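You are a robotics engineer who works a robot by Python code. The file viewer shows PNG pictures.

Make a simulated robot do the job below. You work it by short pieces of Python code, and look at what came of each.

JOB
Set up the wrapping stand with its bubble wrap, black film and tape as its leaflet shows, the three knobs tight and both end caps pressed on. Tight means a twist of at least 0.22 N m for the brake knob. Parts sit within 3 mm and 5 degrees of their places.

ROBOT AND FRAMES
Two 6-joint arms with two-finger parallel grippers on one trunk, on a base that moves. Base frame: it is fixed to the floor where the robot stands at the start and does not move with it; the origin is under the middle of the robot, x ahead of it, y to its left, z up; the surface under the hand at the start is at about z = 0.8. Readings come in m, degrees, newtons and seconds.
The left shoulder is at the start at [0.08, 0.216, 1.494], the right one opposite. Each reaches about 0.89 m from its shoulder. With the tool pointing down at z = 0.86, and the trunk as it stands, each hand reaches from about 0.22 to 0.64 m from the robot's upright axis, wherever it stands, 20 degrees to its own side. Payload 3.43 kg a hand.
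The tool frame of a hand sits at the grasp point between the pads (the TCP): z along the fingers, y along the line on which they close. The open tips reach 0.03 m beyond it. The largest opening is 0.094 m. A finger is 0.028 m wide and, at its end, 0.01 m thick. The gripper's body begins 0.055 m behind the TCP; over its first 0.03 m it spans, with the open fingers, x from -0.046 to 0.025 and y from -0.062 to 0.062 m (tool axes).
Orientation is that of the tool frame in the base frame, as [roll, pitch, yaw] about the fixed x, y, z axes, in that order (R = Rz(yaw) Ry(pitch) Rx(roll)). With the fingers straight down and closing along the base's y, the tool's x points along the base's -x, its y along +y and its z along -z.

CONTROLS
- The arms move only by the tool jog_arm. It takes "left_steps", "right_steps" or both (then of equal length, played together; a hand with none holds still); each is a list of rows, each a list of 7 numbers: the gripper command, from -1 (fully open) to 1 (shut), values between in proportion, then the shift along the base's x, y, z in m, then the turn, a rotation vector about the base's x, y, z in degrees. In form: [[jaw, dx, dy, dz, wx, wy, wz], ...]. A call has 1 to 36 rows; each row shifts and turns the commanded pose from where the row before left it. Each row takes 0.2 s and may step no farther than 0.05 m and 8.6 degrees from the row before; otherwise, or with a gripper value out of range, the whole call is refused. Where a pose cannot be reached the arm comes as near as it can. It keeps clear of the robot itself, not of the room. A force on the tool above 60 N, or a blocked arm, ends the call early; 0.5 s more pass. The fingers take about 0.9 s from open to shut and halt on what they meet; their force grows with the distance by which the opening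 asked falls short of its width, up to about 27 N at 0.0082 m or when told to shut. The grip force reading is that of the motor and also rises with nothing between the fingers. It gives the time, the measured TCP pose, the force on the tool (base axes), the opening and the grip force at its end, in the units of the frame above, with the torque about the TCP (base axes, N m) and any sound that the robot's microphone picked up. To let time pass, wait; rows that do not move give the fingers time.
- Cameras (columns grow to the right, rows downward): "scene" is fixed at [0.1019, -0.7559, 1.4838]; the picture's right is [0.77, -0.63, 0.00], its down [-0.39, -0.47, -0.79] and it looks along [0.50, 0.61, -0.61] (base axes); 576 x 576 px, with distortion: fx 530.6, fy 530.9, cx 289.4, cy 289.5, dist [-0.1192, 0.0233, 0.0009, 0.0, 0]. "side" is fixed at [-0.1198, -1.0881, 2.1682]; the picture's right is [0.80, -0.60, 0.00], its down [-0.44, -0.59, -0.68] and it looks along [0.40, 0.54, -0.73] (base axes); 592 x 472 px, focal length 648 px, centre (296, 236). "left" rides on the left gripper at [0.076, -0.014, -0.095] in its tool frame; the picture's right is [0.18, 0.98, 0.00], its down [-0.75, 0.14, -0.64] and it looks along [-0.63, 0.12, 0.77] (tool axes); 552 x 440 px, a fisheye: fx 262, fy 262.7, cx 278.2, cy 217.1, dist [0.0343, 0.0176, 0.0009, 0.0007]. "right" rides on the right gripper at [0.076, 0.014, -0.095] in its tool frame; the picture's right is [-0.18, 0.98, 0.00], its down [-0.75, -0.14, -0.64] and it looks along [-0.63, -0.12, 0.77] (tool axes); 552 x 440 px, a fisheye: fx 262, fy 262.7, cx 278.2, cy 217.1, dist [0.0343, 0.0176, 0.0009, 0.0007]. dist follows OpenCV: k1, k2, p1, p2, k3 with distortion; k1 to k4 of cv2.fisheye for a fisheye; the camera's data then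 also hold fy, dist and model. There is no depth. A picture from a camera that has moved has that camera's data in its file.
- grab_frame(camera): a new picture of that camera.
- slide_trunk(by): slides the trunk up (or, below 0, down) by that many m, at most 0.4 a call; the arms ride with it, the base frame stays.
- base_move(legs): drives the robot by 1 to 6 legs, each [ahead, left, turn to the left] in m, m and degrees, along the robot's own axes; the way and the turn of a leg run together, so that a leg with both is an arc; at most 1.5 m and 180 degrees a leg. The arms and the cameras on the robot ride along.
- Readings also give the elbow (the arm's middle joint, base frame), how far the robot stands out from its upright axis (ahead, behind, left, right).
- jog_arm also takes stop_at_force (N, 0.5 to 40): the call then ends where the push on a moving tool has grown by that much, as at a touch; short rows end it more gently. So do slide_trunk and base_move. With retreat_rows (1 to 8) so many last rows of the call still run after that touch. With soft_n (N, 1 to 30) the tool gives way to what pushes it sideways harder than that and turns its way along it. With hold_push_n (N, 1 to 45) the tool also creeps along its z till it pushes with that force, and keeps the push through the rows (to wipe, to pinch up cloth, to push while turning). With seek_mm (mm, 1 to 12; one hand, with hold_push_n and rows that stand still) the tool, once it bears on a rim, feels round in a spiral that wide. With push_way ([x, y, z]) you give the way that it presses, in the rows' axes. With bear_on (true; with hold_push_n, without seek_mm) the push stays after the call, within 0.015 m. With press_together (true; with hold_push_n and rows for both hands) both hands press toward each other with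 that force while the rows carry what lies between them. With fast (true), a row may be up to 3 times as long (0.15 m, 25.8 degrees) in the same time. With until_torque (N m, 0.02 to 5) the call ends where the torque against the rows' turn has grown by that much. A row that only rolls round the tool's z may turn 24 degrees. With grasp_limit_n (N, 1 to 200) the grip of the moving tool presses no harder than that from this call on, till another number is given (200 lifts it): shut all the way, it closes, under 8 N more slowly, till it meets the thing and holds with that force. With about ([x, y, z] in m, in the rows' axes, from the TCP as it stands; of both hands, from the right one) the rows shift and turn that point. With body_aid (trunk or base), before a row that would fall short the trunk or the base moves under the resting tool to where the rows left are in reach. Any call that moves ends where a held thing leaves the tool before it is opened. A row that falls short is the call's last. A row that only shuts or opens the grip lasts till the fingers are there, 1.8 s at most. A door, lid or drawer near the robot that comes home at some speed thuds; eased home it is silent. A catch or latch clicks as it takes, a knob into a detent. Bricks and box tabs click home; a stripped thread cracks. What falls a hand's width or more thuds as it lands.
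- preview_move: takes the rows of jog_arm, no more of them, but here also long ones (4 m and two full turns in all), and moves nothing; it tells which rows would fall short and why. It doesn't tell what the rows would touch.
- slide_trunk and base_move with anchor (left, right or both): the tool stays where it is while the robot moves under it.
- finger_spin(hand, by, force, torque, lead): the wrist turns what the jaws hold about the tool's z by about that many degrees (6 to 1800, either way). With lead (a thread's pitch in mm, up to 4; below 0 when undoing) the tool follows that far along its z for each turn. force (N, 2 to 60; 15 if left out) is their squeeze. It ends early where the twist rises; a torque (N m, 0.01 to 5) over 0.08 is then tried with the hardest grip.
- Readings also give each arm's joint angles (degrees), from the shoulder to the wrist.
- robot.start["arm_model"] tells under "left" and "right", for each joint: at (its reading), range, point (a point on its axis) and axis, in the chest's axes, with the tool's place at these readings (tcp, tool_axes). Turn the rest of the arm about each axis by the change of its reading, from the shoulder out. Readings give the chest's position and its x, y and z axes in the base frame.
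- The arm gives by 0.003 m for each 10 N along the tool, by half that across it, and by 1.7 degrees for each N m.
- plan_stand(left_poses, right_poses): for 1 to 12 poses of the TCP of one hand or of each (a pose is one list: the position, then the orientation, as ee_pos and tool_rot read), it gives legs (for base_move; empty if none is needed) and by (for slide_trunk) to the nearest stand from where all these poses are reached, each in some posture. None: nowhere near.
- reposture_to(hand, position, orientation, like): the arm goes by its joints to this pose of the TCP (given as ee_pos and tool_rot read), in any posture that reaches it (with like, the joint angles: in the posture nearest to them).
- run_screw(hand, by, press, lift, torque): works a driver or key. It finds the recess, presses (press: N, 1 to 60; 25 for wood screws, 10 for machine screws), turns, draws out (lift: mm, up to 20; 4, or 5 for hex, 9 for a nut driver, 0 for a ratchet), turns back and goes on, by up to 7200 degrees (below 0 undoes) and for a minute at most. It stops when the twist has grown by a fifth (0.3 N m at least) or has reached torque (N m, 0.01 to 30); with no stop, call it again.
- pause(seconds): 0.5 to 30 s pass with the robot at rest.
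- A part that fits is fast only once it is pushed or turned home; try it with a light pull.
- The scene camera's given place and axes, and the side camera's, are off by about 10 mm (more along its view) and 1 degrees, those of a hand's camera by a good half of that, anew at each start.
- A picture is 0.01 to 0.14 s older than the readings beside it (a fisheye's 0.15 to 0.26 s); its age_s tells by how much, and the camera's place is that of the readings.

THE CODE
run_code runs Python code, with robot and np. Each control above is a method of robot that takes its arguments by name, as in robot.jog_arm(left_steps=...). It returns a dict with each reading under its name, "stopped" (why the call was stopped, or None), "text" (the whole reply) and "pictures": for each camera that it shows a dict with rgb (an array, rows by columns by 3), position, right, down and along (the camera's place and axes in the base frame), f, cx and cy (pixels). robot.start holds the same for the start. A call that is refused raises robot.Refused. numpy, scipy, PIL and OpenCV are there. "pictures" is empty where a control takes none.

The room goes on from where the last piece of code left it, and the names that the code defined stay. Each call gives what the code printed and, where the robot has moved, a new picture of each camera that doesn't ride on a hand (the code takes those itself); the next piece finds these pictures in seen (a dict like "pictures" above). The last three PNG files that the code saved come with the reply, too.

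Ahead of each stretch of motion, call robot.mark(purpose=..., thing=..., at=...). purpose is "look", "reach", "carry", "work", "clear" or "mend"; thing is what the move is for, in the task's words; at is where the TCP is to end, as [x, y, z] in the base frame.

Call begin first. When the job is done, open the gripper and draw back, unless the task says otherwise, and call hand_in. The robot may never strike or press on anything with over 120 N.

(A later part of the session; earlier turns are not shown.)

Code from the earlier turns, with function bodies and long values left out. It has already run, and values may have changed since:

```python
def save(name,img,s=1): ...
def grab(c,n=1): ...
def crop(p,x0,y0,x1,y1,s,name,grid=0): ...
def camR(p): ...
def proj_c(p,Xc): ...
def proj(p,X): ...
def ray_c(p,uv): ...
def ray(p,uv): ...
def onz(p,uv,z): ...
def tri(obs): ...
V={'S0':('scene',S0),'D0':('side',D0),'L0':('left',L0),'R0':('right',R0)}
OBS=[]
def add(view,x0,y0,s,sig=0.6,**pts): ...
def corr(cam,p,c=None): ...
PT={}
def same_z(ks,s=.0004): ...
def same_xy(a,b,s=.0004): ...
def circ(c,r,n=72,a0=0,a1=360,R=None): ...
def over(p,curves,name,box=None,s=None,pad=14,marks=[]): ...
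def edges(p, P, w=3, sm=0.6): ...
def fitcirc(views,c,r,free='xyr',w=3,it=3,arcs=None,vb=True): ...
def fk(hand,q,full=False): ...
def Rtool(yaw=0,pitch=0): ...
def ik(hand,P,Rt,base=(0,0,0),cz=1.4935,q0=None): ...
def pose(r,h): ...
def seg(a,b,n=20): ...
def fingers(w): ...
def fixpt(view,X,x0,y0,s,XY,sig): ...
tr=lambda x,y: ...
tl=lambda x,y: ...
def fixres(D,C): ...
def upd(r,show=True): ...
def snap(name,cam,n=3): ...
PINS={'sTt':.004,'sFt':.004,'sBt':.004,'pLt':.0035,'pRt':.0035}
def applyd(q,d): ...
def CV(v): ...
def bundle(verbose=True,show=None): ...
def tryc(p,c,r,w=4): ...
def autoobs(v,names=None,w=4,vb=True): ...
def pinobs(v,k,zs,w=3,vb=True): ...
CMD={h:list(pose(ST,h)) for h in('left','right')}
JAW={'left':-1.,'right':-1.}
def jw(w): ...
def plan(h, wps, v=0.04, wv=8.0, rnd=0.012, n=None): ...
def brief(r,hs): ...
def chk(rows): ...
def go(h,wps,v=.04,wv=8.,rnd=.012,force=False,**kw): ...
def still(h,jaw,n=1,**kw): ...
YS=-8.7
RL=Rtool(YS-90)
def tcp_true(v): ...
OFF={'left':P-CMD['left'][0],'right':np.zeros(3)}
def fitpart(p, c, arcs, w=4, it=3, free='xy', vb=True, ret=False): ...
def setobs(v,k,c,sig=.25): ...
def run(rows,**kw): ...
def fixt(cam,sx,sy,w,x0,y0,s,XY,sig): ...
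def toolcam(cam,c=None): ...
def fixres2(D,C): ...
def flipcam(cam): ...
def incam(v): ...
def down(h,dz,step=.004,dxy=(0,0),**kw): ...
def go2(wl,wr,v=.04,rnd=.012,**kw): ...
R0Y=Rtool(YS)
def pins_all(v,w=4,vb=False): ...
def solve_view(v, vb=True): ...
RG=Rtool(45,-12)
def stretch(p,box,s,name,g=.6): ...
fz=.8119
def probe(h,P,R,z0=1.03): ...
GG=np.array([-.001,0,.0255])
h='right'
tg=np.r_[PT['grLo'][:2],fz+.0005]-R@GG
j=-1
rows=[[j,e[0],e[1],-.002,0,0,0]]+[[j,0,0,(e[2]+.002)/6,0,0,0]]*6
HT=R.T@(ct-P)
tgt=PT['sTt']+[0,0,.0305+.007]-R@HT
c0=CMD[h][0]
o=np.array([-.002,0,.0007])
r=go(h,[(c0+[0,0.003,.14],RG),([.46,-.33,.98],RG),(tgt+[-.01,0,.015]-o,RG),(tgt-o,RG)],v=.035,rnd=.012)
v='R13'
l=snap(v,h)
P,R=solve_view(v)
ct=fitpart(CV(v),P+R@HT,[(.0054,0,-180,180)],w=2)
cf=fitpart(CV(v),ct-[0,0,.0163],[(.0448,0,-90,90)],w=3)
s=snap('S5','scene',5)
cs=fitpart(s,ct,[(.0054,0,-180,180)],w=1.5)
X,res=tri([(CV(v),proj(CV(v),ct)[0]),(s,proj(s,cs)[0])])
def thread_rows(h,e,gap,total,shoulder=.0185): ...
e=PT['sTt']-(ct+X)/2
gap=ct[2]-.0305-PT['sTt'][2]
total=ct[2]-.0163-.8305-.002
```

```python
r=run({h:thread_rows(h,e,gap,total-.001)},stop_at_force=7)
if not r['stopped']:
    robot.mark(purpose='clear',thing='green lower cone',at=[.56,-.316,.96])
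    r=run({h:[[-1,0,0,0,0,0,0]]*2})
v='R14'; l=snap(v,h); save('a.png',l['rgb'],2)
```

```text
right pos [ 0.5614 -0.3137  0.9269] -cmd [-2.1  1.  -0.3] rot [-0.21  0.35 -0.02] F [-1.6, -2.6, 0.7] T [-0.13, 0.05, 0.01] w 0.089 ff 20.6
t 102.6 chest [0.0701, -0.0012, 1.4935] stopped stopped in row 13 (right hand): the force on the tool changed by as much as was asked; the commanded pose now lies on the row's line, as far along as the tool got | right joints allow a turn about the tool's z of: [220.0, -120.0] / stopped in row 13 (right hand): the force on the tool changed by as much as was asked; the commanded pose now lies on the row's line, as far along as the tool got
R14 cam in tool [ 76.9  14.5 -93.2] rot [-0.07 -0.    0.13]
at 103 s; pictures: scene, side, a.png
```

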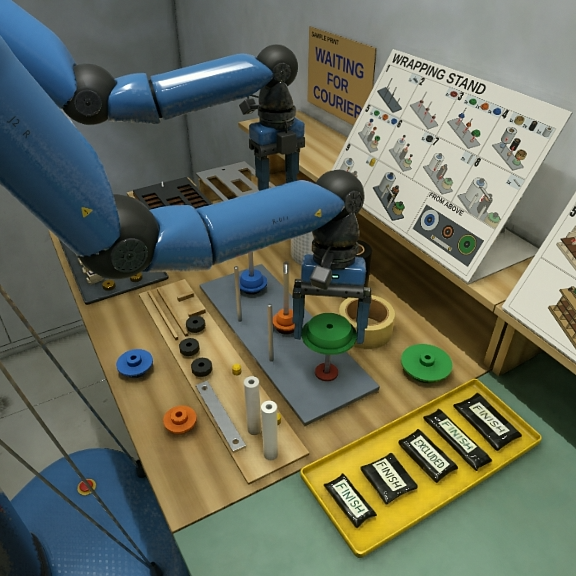

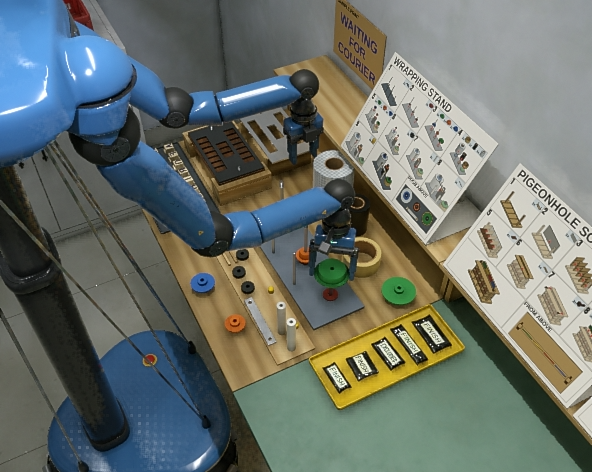

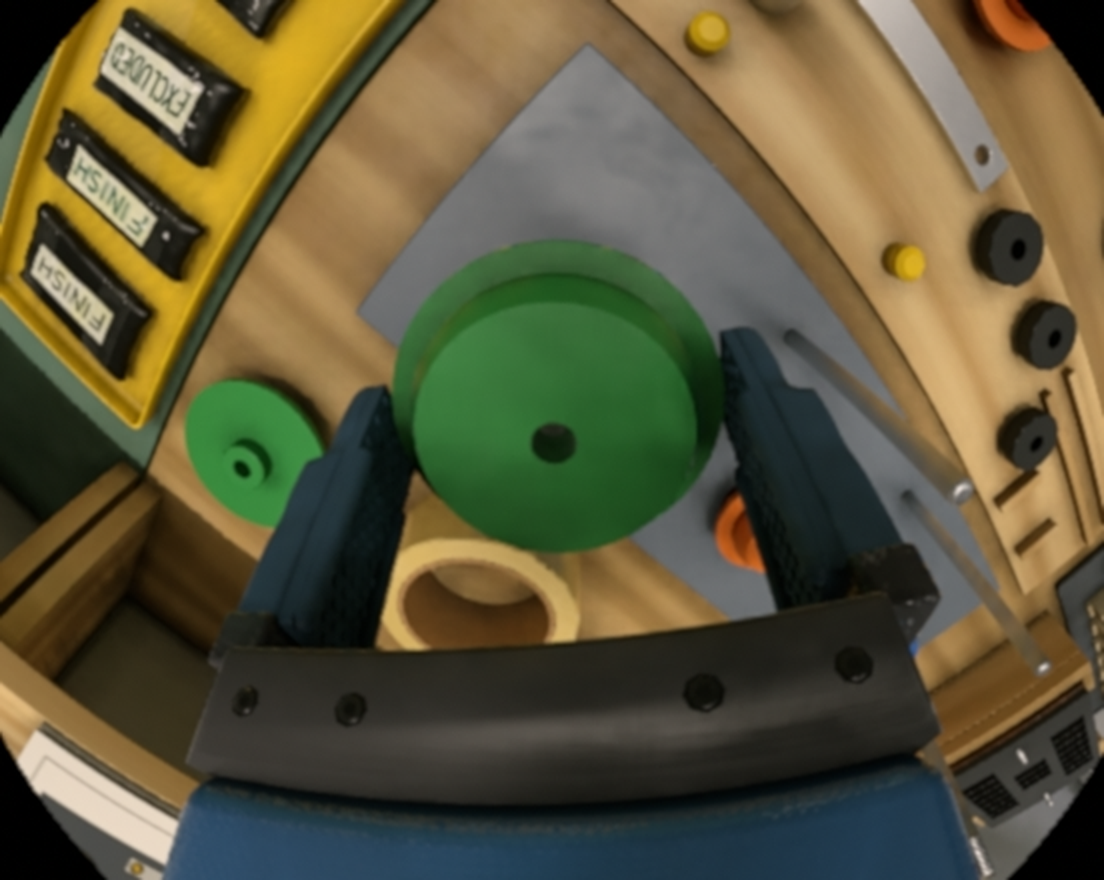

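```python
autoobs(v,['kA','kB','kC','barL','grUp'],w=4); pinobs(v,'pRt',[.825,.85,.88,.91]); pinobs(v,'pLt',[.83,.86,.89]); add(v,0,0,2,sig=.7,plFR=(358,313),plNR=(589,43))
P,R=solve_view(v)
ct=fitpart(CV(v),P+R@HT,[(.0054,0,90,270)],w=2); print(ct-PT['sTt'])
j=JAW[h]; total=ct[2]-.0163-.8305-.003; n=int(np.ceil((total-.004)/.005))
rows=[[j,-.0006,-.0009,.0003,0,0,0]]+[[j,0,0,-.00108,0,0,0]]*4+[[j,0,0,-(total-.004)/n,0,0,0]]*n
r=run({h:rows},stop_at_force=7)
if not r['stopped']:
    robot.mark(purpose='clear',thing='green lower cone',at=[.56,-.316,.96])
    r=run({h:[[-1,0,0,0,0,0,0]]*2})
v='R15'; l=snap(v,h); save('a.png',l['rgb'],2)
```

```text
R14 kA[ 0.1 -0.1] kB[0.  0.1] kC[ 0.1 -0.1] barL[ 0.1 -0.1] grUp[ 0.6 -0.4]
R14 pRt -0.2(d7.7) -0.1(d7.4) -0.3(d7.5) -0.4(d7.6)
R14 pLt -0.3(d7.5) -0.3(d7.7) -0.2(d7.5)
R14 n 7 7 rms 0.33 sd [0.26 0.33 0.22] tcp [ 0.5613 -0.3147  0.9261] off [-2.3 -0.  -1.1] rot [-0.16  0.39 -0.16]
c [ 0.5575 -0.3176  0.9202] med 0.10 n 45
[0.0002 0.0011 0.0113]
right pos [ 0.5614 -0.314   0.927 ] -cmd [-1.5  1.6 -1.1] rot [ 0.21 -0.07 -0.12] F [0.6, -0.6, 0.5] T [-0.05, 0.01, -0.02] w 0.089 ff 21.1
t 104.2 chest [0.0703, -0.0007, 1.4935] stopped stopped in row 6 (right hand): the force on the tool changed by as much as was asked; the commanded pose now lies on the row's line, as far along as the tool got | right joints allow a turn about the tool's z of: [220.0, -120.0] / stopped in row 6 (right hand): the force on the tool changed by as much as was asked; the commanded pose now lies on the row's line, as far along as the tool got
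R15 cam in tool [ 76.9  14.3 -94.2] rot [-0.04  0.02 -0.  ]
at 104 s; pictures: scene, side, a.png
```

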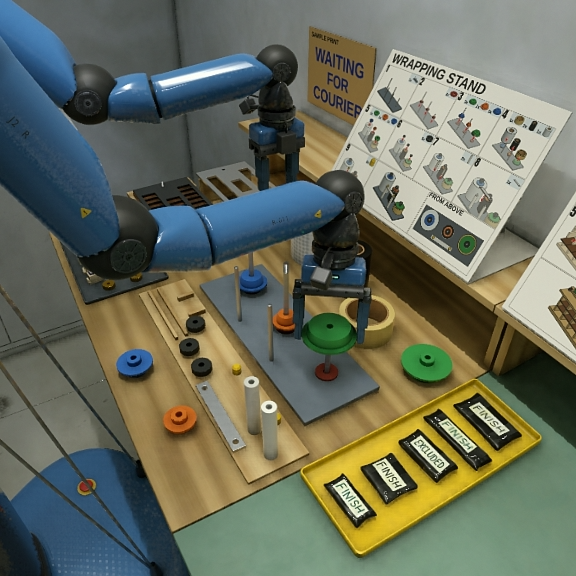

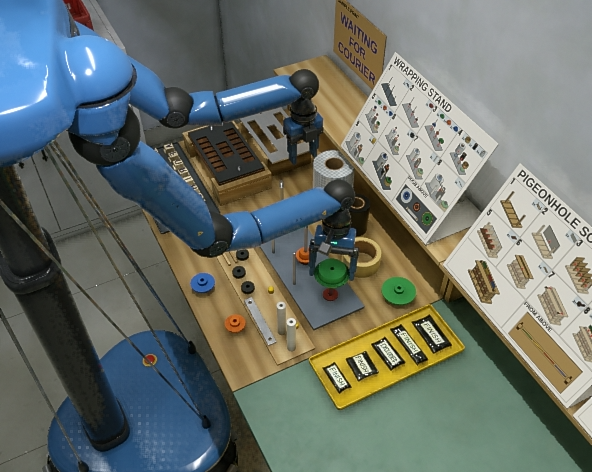

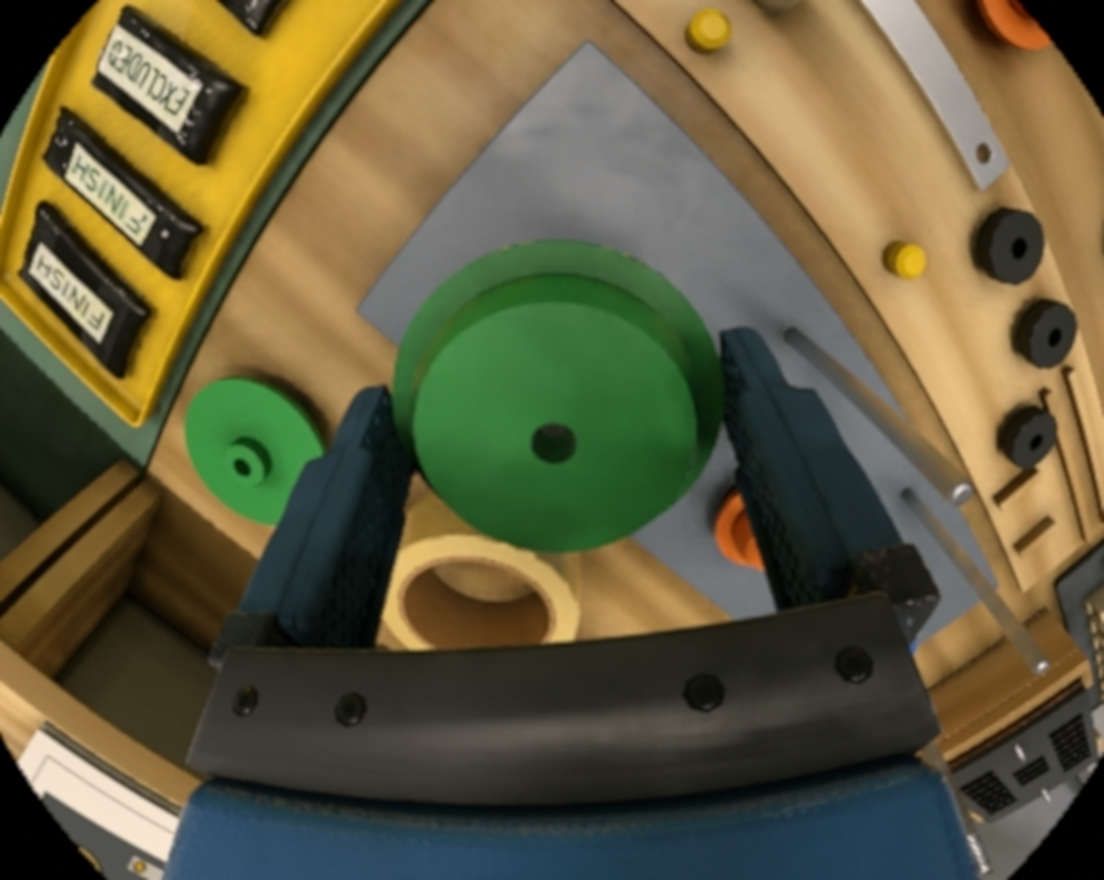

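```python
autoobs(v,['kA','kB','kC','barL','grUp'],w=4); pinobs(v,'pRt',[.825,.85,.88,.91]); pinobs(v,'pLt',[.83,.86,.89]); add(v,0,0,2,sig=.7,plFR=(357,310),plNR=(590,41))
P,R=solve_view(v)
ct=fitpart(CV(v),P+R@HT,[(.0054,0,90,270)],w=2); cf=fitpart(CV(v),ct-[0,0,.0163],[(.0448,0,-90,90)],w=3); e=PT['sTt']-(ct+cf)/2; print(e)
j=JAW[h]; total=ct[2]-.0163-.8305-.003; n=int(np.ceil((total-.004)/.005))
rows=[[j,e[0],e[1],.0005,0,0,0],[j,0,0,0,0,0,0]]+[[j,0,0,-.00112,0,0,0]]*4+[[j,0,0,-(total-.004)/n,0,0,0]]*n
r=run({h:rows},stop_at_force=7)
if not r['stopped']:
    robot.mark(purpose='clear',thing='green lower cone',at=[.56,-.316,.96])
    r=run({h:[[-1,0,0,0,0,0,0]]*2})
v='R16'; l=snap(v,h); save('a.png',l['rgb'],2)
```

```text
R15 kA[0.1 1.6] kB[-0.1  1.4] kC[-0.2  1. ] barL[-0.2  0.7] grUp[ 1.9 -0.6]
R15 pRt -0.5(d7.6) -0.6(d7.3) -0.9(d7.3) -
R15 pLt -0.6(d7.6) -0.6(d7.5) -0.4(d7.5)
R15 n 7 6 rms 0.19 sd [0.31 0.32 0.23] tcp [ 0.5612 -0.3151  0.9262] off [-1.7  0.5 -1.9] rot [ 0.21 -0.   -0.12]
c [ 0.5576 -0.3179  0.9202] med 0.10 n 45
c [ 0.5576 -0.3178  0.9039] med 0.32 n 43
[-0.0002 -0.0008 -0.0031]
right pos [ 0.5614 -0.3143  0.856 ] -cmd [-1.3  2.1 -1.7] rot [ 0.21  0.07 -0.14] F [-2.7, 3.0, -0.3] T [0.01, 0.01, -0.02] w 0.089 ff 20.9
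t 108.6 chest [0.0703, -0.0005, 1.4935] stopped None | right joints allow a turn about the tool's z of: [220.0, -120.0]
right pos [ 0.5626 -0.3163  0.8559] -cmd [-0.1  0.1 -1.8] rot [ 0.28 -0.   -0.14] F [-0.4, 0.4, -0.3] T [-0.01, -0.01, 0.04] w 0.0938 ff 0.1
t 109.6 chest [0.0705, -0.0008, 1.4935] stopped None | right joints allow a turn about the tool's z of: [220.0, -120.0]
R16 cam in tool [ 76.8  15.1 -93.8] rot [-0.02  0.1  -0.11]
at 110 s; pictures: scene, side, a.png
```

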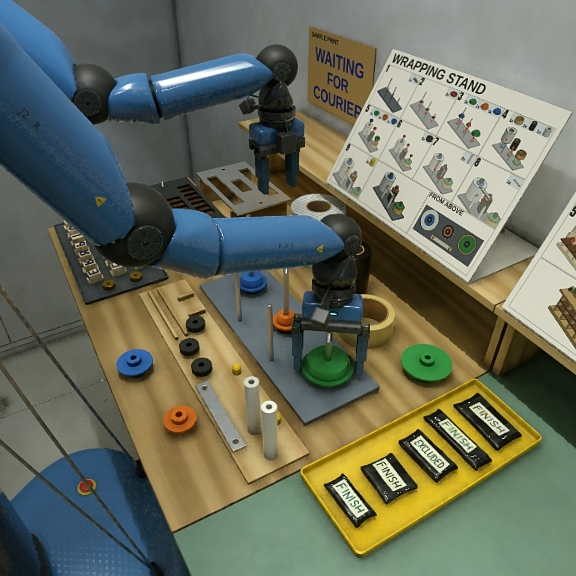

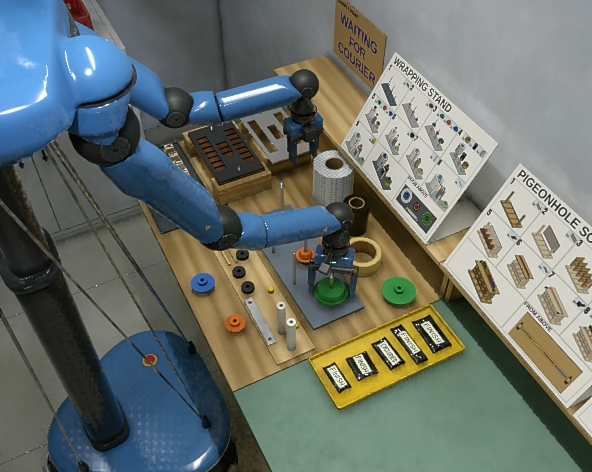

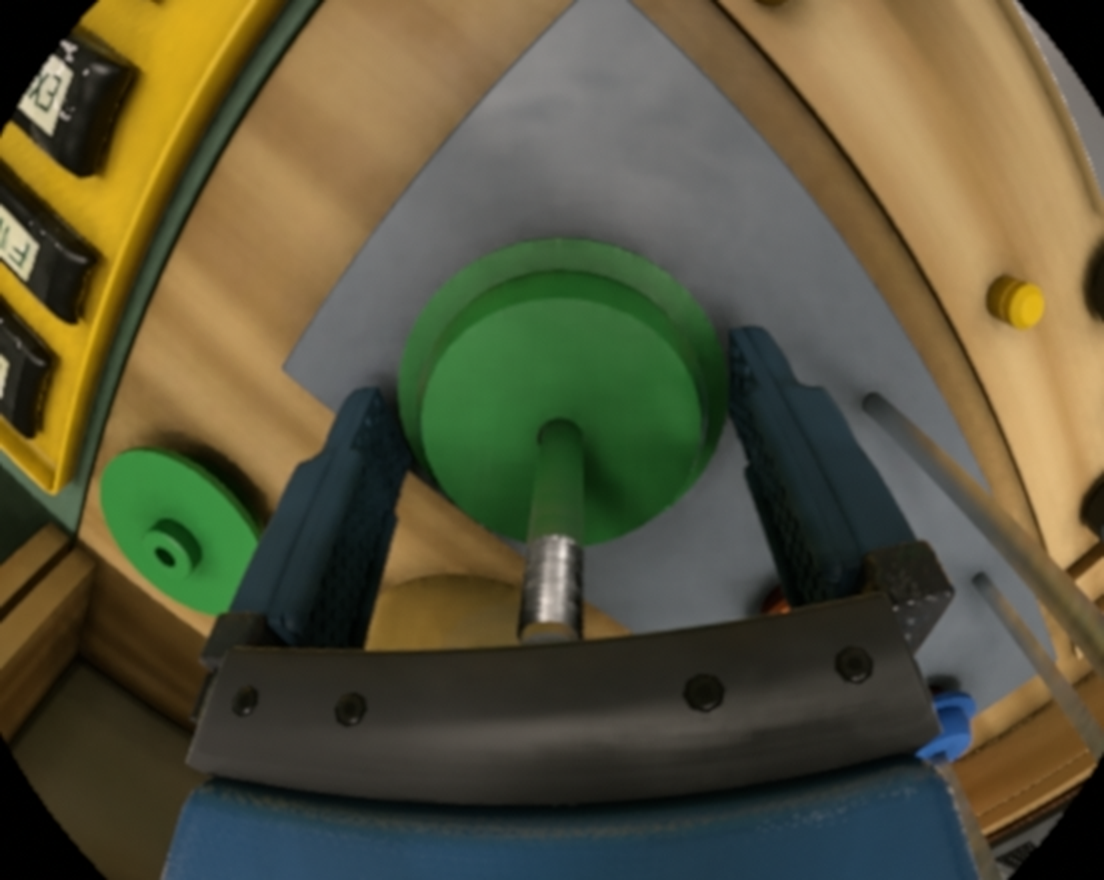

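```python
v='L27'
autoobs(v,['kA','kB','kC','blueUp','orUp'],w=4); add(v,0,0,2,sig=.7,trNL=(129,44),trFL=(266,36),plNL=(285,109),plFL=(530,129),sBt=(309,388)); pinobs(v,'sBt',[.87,.9,.93,.95]); P,R=solve_view(v)
vs=[CV(k) for k in('L27','L18','L19','S2','D2')]
cb,rb=fitcirc(vs,PT['bub'],.0255,'xyzr',w=2.5); cb2,rb2=fitcirc(vs[:3],cb,.0597,'xyzr',w=2)
cf_,rf=fitcirc([CV(k) for k in('L24','L25','S2','D2')],PT['film'],.019,'xyzr',w=1.2); fitcirc([CV(k) for k in('L24','L25','S2','D2')],cf_,.037,'xyr',w=2)
fitcirc([CV(k) for k in('L27','S2','D2','L0','R0')],PT['tape'],.038,'xyzr',w=2)
l=CV('L27')
print('leaflet corner',tri([(l,np.array([937,321])/2-.5),(CV('S0'),np.array([653,366])/2-.5),(CV('L19'),np.array([1086,315])/2-.5)]))
for z in(.955,.972): print(z,onz(l,np.array([[1057,50],[930,318],[810,520]])/2-.5,z),onz(l,np.array([[1032,27],[940,230],[797,490]])/2-.5,z))
print('table corner',tri([(CV('S2'),np.array([345,1064])/2-.5),(CV('R10'),np.array([551,91])/2-.5),(CV('R12'),np.array([554,71])/2-.5)]))
over(l,[circ(cb,rb),circ(cb,rb2),circ(cb,rb+.003)],'a.png')
tc=toolcam('left'); tc['rgb']=V['L27'][1]['rgb']; w=.0521
over(tc,[np.vstack([seg((.014,sg*(w/2+t),.03),(.014,sg*(w/2+t),-.055),18) for sg in(-1,1)]) for t in(0,.01,.015)],'b.png')
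```

```text
L27 kA[0.1 1.6] blueUp[-0.   1.6] orUp[-0.2  1.9]
L27 sBt -0.7(d9.3) -0.8(d9.5) -0.9(d9.6) -0.9(d9.4)
L27 n 8 4 rms 0.41 sd [0.37 0.51 0.54] tcp [ 0.6881 -0.0182  1.0339] off [-1.9  1.8  3.9] rot [-0.11  0.24 -0.11]
c [ 0.8033 -0.017   0.9241] d 50.4 med 0.27 n 341
c [ 0.8029 -0.0171  0.9236] d 121.2 med 0.30 n 192
c [ 0.7699 -0.1598  0.9001] d 37.0 med 0.20 n 259
c [ 0.7686 -0.1595  0.9001] d 74.5 med 0.41 n 275
c [ 0.6985 -0.274   0.8477] d 76.5 med 0.20 n 360
leaflet corner (array([ 0.8291, -0.011 ,  0.9714]), [array([-0.8, -0.8]), array([ 0.3, -0.8]), array([-1.1,  0.4])])
0.955 [[ 0.86    0.0983  0.955 ]
 [ 0.8412 -0.018   0.955 ]
 [ 0.8266 -0.1427  0.955 ]] [[ 0.8451  0.102   0.955 ]
 [ 0.8296  0.0195  0.955 ]
 [ 0.8096 -0.1193  0.955 ]]
0.972 [[ 0.8426  0.0943  0.972 ]
 [ 0.8256 -0.0105  0.972 ]
 [ 0.8124 -0.123   0.972 ]] [[ 0.8291  0.0976  0.972 ]
 [ 0.8151  0.0233  0.972 ]
 [ 0.7971 -0.1019  0.972 ]]
table corner (array([ 0.2051, -0.3979,  0.7999]), [array([ 0.2, -0.1]), array([-0.,  0.]), array([ 0.4, -0.5])])
a.png box (333, 53, 484, 206) s 7
b.png box (136, 129, 434, 318) s 4
at 110 s; pictures: a.png, b.png
```

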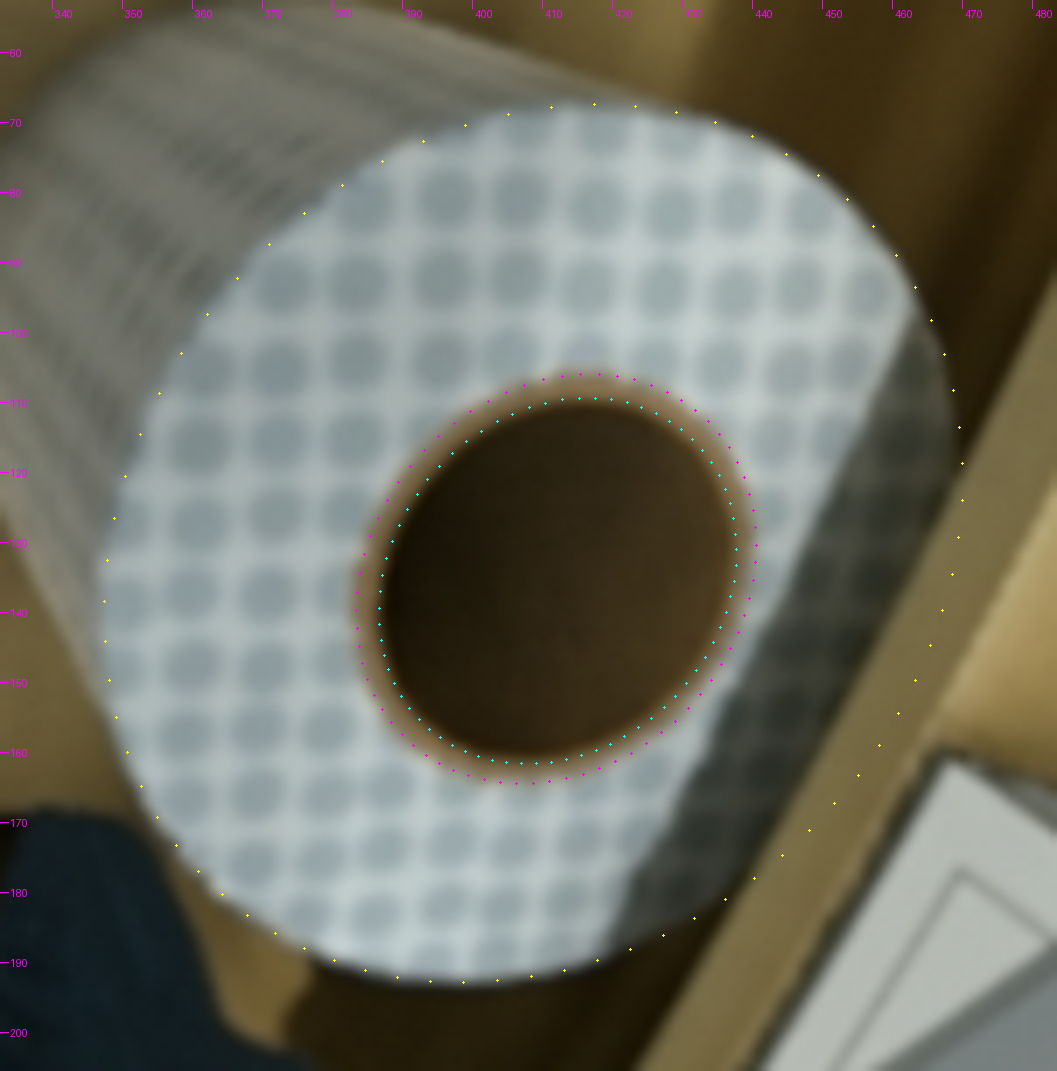

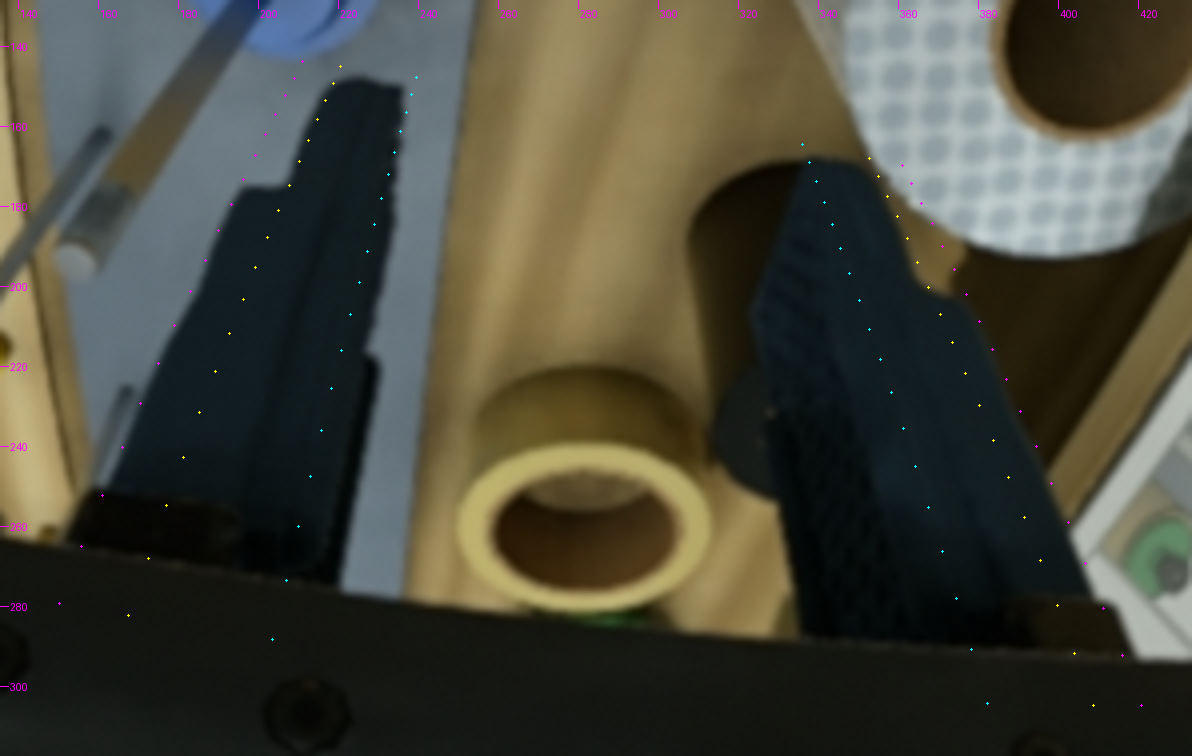

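```python
PT['bub']=np.array([.8031,-.0171,.924]); PT['film']=np.array([.7694,-.1597,.9000]); PT['tape']=np.array([.6984,-.2740,.8477])
OBS[:]=[o for o in OBS if o[1] not in('bub','film','tape')]
U=np.array([np.cos(np.radians(YS)),np.sin(np.radians(YS)),0]); Wv=np.array([-U[1],U[0],0])
gb=PT['bub']-U*(.0208+.0605)/2; gtp=PT['tape']-Wv*(.0355+.0522)/2
print(gb,gtp)
OFF['right']=np.array([-.0015,-.0003,-.001])
DZ=.125
robot.mark(purpose='reach',thing='bubble wrap roll and tape roll',at=[gb[0],gb[1],.926])
c=CMD['right'][0]
r=go2([(np.r_[gb[:2],.972+DZ]-OFF['left'],RL,jw(.052))],[(c+[0,0,.115],RG),(np.r_[gtp[:2],.895+DZ]-OFF['right'],R0Y,jw(.040))])
if r:
    r=robot.slide_trunk(by=-DZ); upd(r,False)
    for h in CMD: CMD[h][0]=CMD[h][0]+[0,0,-DZ]
    brief(r,['left','right'])
    l=snap('L28','left'); r_=snap('R17','right'); save('a.png',l['rgb'],2); save('b.png',r_['rgb'],2)
```

```text
[ 0.7629 -0.011   0.924 ] [ 0.6918 -0.3173  0.8477]
left pos [ 0.7621 -0.0104  1.0985] -cmd [-2.7  2.3  5.4] rot [ 0.11  0.08 -0.2 ] F [0.1, -0.6, 0.7] T [-0.01, -0.01, 0.03] w 0.0521 ff 0.2
right pos [ 0.6922 -0.3156  1.0188] -cmd [-1.1  1.4 -2.2] rot [ 0.18 -0.13  0.  ] F [-0.1, 0.1, 0.6] T [0.01, -0.03, -0.01] w 0.0398 ff 0.0
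t 112.5 chest [0.0705, -0.0009, 1.4935] stopped None | left joints allow a turn about the tool's z of: [90.0, -250.0] / right joints allow a turn about the tool's z of: [170.0, -170.0]
left pos [ 0.7609 -0.0106  0.9739] -cmd [-3.9  2.1  5.8] rot [ 0.11  0.08 -0.2 ] F [0.9, 0.0, 0.3] T [0.01, 0.0, -0.02] w 0.0521 ff 0.0
right pos [ 0.6915 -0.3163  0.8952] -cmd [-1.8  0.7 -0.8] rot [ 0.18 -0.13  0.1 ] F [0.5, -0.8, -0.3] T [-0.02, 0.02, 0.01] w 0.0398 ff 0.0
t 114.5 chest [0.0692, -0.0003, 1.368] stopped None | 
L28 cam in tool [ 77.  -14.6 -93.7] rot [ 0.08 -0.12 -0.16]
R17 cam in tool [ 77.   15.  -93.9] rot [0.04 0.02 0.11]
at 115 s; pictures: scene, side, a.png, b.png
```

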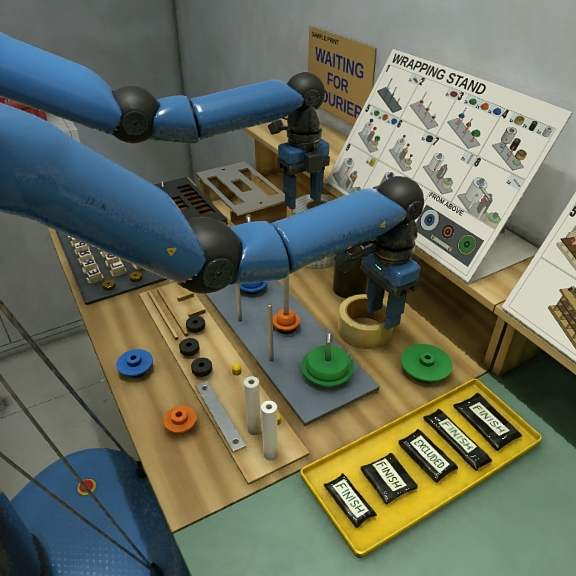

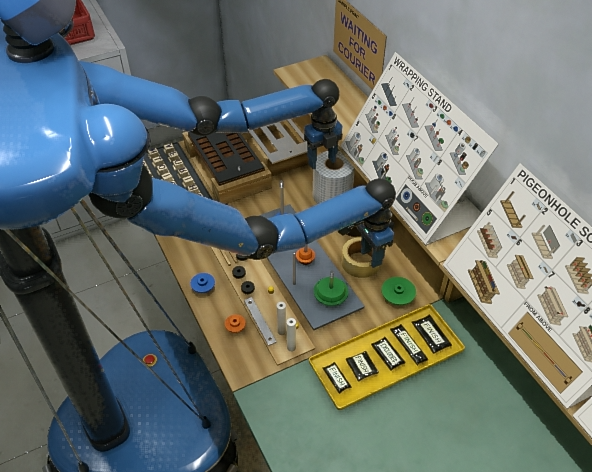

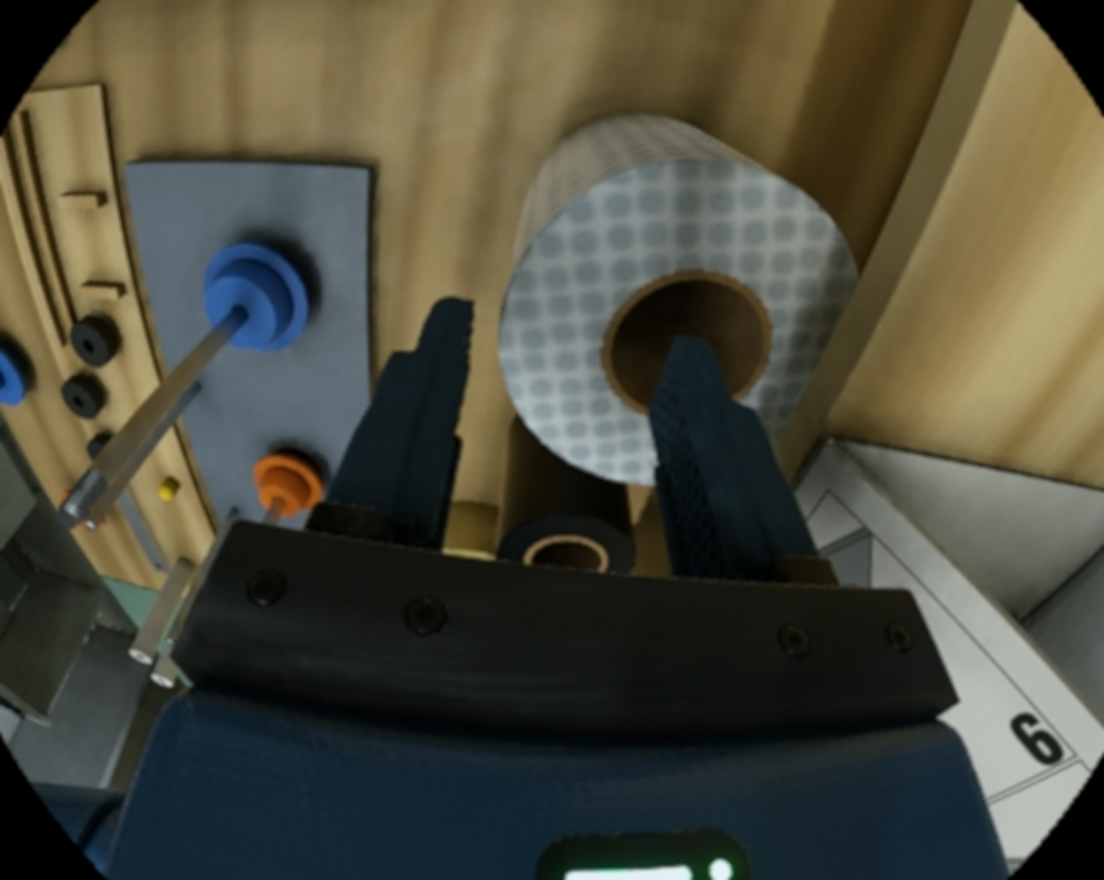

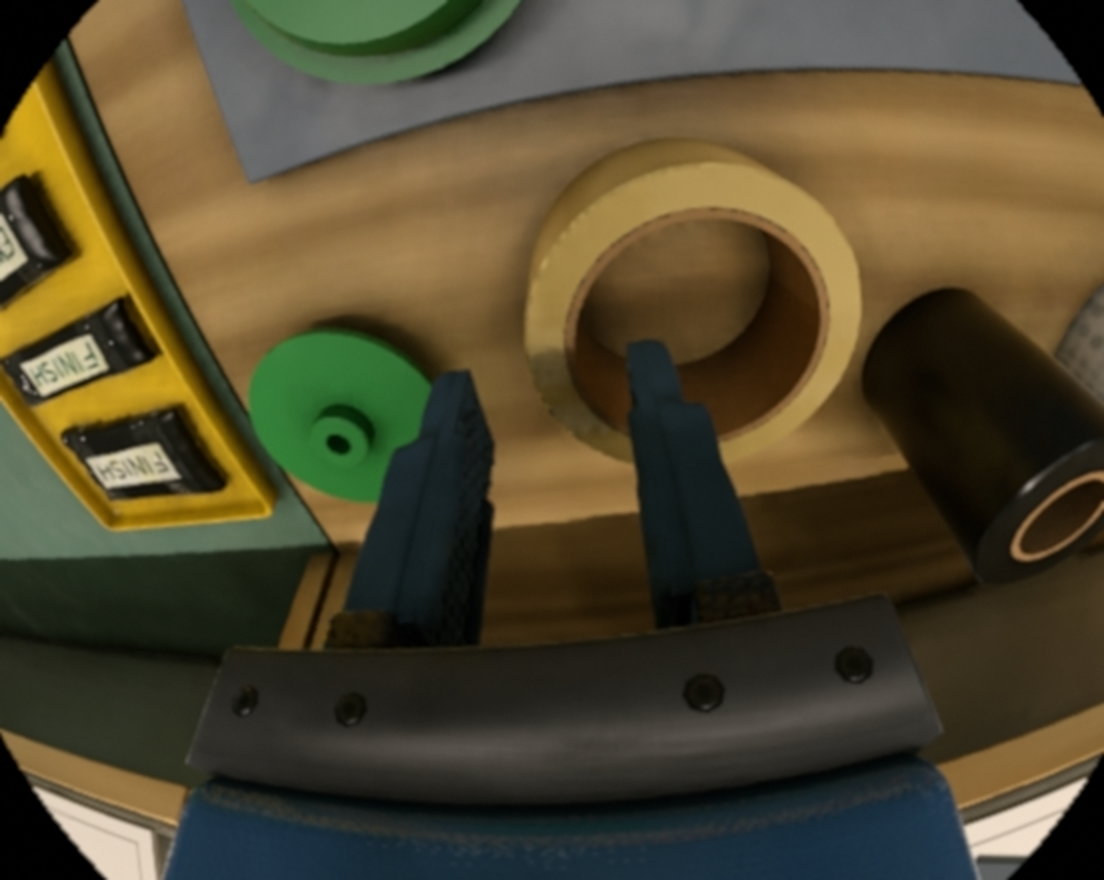

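```python
v='L28'; autoobs(v,['kA','kB'],w=4); add(v,0,0,2,sig=.7,trFL=(102,84),plNL=(125,165),plFL=(370,168)); pinobs(v,'sBt',[.87,.89,.91]); PL,RLt=solve_view(v)
cb,_=fitcirc([CV(v)],PT['bub'],.0605,'xy',w=4); cb2,_=fitcirc([CV(v)],cb,.0251,'xyr',w=2)
v='R17'; autoobs(v,['grUp'],w=4); add(v,0,0,2,sig=.7,plFR=(251,182)); PR,RRt=solve_view(v)
ctp,_=fitcirc([CV(v)],PT['tape'],.0523,'xyr',w=4); ctp2,_=fitcirc([CV(v)],ctp,.038,'xyr',w=2)
gb=(cb+cb2)/2-U*(.0208+.0605)/2; gtp=ctp-Wv*(.0355+.0522)/2
el=np.r_[gb[:2],.926]-PL; er=np.r_[gtp[:2],.8535]-PR; print(el,er)
n=10; a=np.zeros((n,7)); b=np.zeros((n,7)); a[:,0]=JAW['left']; b[:,0]=JAW['right']; a[:,3]=el[2]/n; b[:,3]=er[2]/n; a[0,1:3]=el[:2]; b[0,1:3]=er[:2]
print(chk({'left':a,'right':b}))
r=run({'left':a,'right':b},stop_at_force=4)
l=snap('L29','left'); r_=snap('R18','right'); save('a.png',l['rgb'],2); save('b.png',r_['rgb'],2)
```

```text
L28 kA[-0.8 -0.2] kB[-0.8 -0.5]
L28 sBt -0.4(d9.6) -0.6(d9.3) 0.1(d9.6)
L28 n 5 3 rms 0.70 sd [0.51 0.49 0.62] tcp [ 0.7624 -0.01    0.9718] off [-2.4  2.7  3.6] rot [ 0.04  0.15 -0.06]
c [ 0.8014 -0.017   0.924 ] d 121.0 med 0.19 n 48
c [ 0.8015 -0.0172  0.924 ] d 50.1 med 0.10 n 59
R17 grUp[-0.7  0.2]
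R17 n 2 0 rms 0.69 sd [0.48 0.53 0.57] tcp [ 0.6912 -0.3171  0.8951] off [-2.  -0.1 -0.9] rot [ 0.13 -0.11  0.03]
c [ 0.6976 -0.2727  0.8477] d 105.6 med 0.20 n 65
c [ 0.6981 -0.2726  0.8477] d 76.6 med 0.09 n 56
[-0.0011 -0.0009 -0.0458] [-0.0003  0.0011 -0.0416]
every row is in reach
left pos [ 0.7616 -0.0129  0.9263] -cmd [-2.1  0.8  3.9] rot [ 0.13  0.18 -0.2 ] F [-0.2, 0.4, 0.2] T [-0.02, -0.01, 0.04] w 0.0521 ff 0.1
right pos [ 0.6923 -0.3137  0.8535] -cmd [-0.7  2.3 -0.9] rot [ 0.18 -0.13  0.1 ] F [0.8, 0.1, -0.2] T [-0.05, 0.0, 0.01] w 0.0398 ff 0.1
t 116.9 chest [0.0695, -0.0005, 1.3679] stopped None | left joints allow a turn about the tool's z of: [90.0, -250.0] / right joints allow a turn about the tool's z of: [170.0, -170.0]
L29 cam in tool [ 77.6 -16.  -94.8] rot [-0.1  -0.07 -0.12]
R18 cam in tool [ 77.1  12.9 -93.3] rot [0.08 0.11 0.06]
at 117 s; pictures: scene, side, a.png, b.png
```

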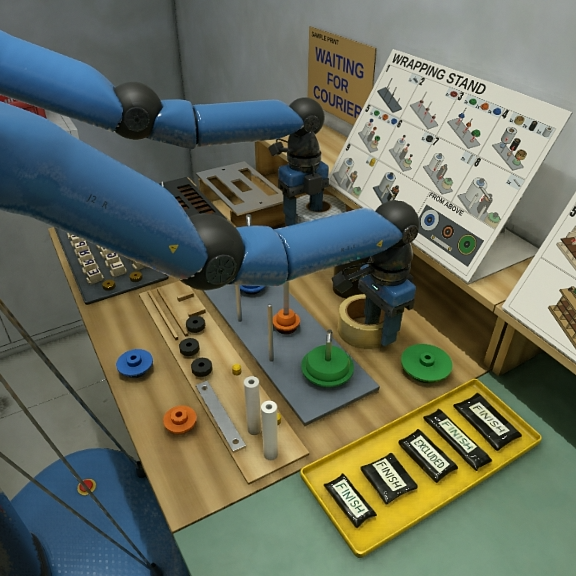

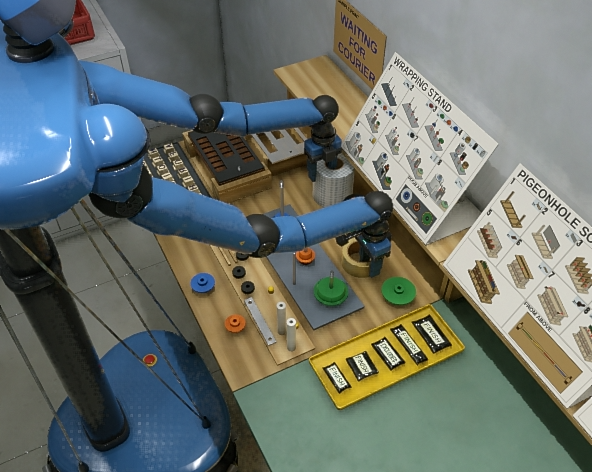

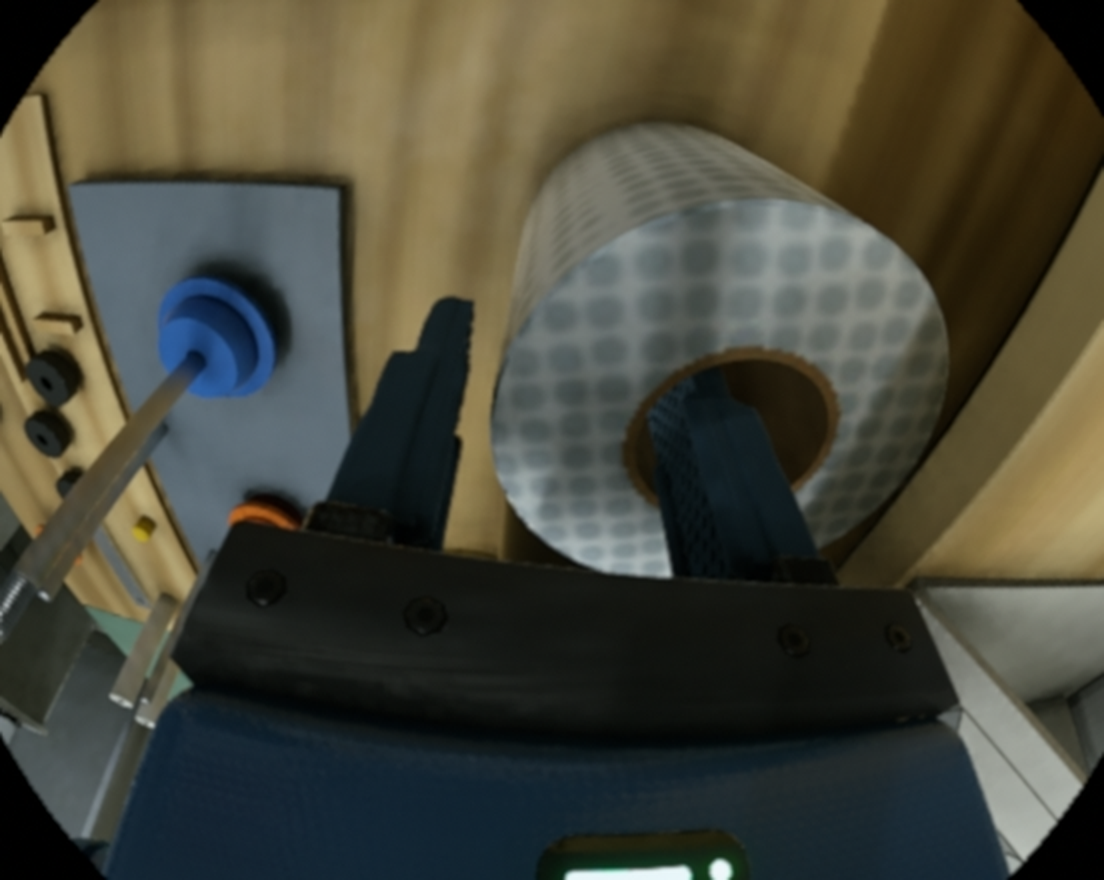

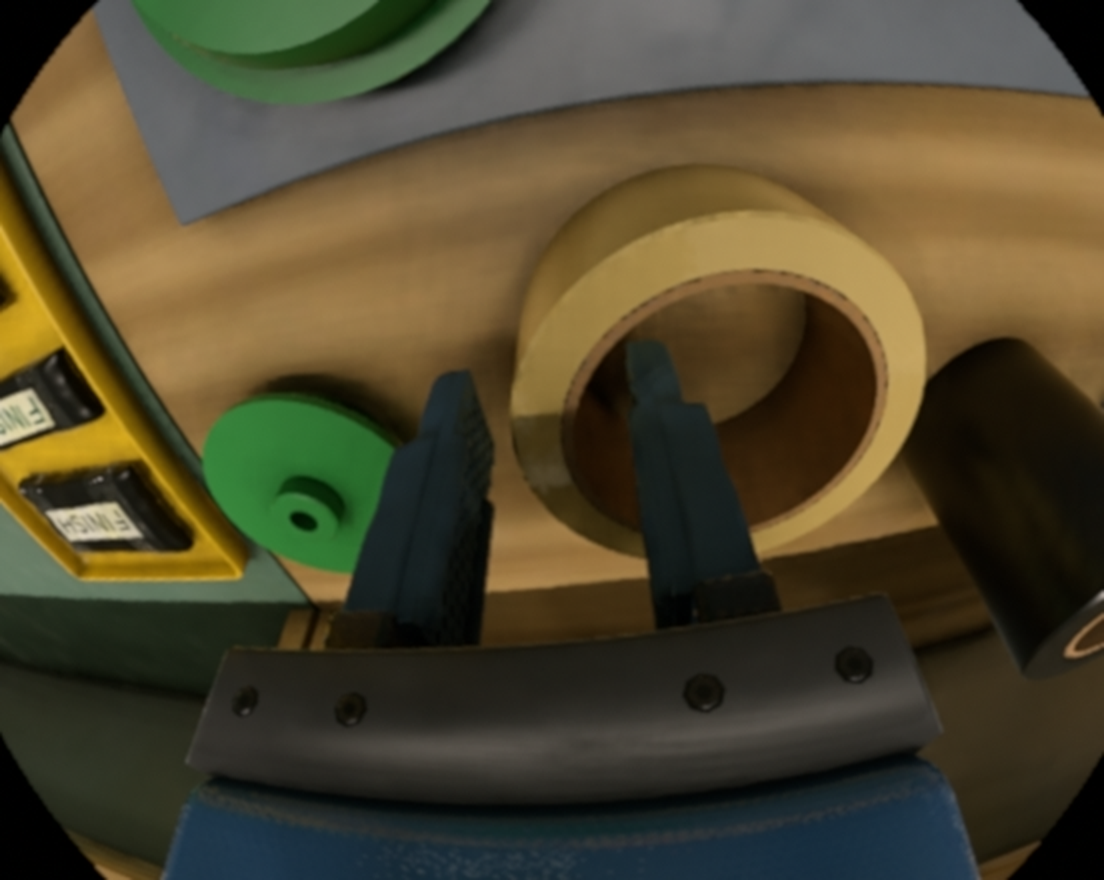

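```python
r=run({'left':[[jw(.022),0,0,0,0,0,0]]*2,'right':[[1,0,0,0,0,0,0]]*2},grasp_limit_n=26)
l=snap('L30','left'); r_=snap('R19','right')
if .03<r['left_grip_width']<.045 and .01<r['right_grip_width']<.022:
    robot.mark(purpose='carry',thing='tape roll and bubble wrap roll to their spindles',at=[.551,-.362,.885])
    cl,cr=CMD['left'][0],CMD['right'][0]
    r=go2([(cl+[0,0,.013],RL),(cl+[0,0,.016]-U*.062,RL)],[(cr+[0,0,.04],R0Y)],v=.025,rnd=.004)
    l=snap('L31','left'); r_=snap('R20','right')
save('a.png',l['rgb'],2); save('b.png',r_['rgb'],2)
```

```text
left pos [ 0.7613 -0.0124  0.926 ] -cmd [-2.4  1.3  3.6] rot [ 0.13  0.18 -0.2 ] F [-0.2, -0.6, 0.9] T [0.01, 0.03, -0.01] w 0.0393 ff 26.6
right pos [ 0.6919 -0.3133  0.8531] -cmd [-1.1  2.7 -1.3] rot [ 0.08 -0.11  0.1 ] F [-0.1, -0.6, 1.2] T [-0.02, -0.03, 0.01] w 0.0161 ff 27.0
t 118.5 chest [0.0695, -0.0005, 1.3679] stopped None | left joints allow a turn about the tool's z of: [90.0, -250.0] / right joints allow a turn about the tool's z of: [170.0, -170.0]
L30 cam in tool [ 77.5 -15.9 -94.8] rot [-0.04 -0.03 -0.13]
R19 cam in tool [ 77.   13.8 -94.4] rot [-0.07  0.08  0.07]
left pos [ 0.7014 -0.0016  0.9422] -cmd [-1.   2.7  3.8] rot [ 0.13  0.18 -0.2 ] F [0.0, -0.7, 0.1] T [-0.01, 0.0, 0.0] w 0.0393 ff 27.3
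right pos [ 0.6919 -0.3135  0.8912] -cmd [-1.1  2.5 -3.2] rot [-0.03 -0.2   0.1 ] F [0.6, 0.1, -2.1] T [-0.08, 0.01, 0.0] w 0.0161 ff 26.6
t 120.2 chest [0.0697, -0.0005, 1.3679] stopped None | left joints allow a turn about the tool's z of: [90.0, -250.0] / right joints allow a turn about the tool's z of: [170.0, -170.0]
L31 cam in tool [ 76.3 -16.2 -95.6] rot [-0.02 -0.05 -0.12]
R20 cam in tool [ 76.8  14.4 -95.4] rot [-0.    0.13  0.1 ]
at 120 s; pictures: scene, side, a.png, b.png
```

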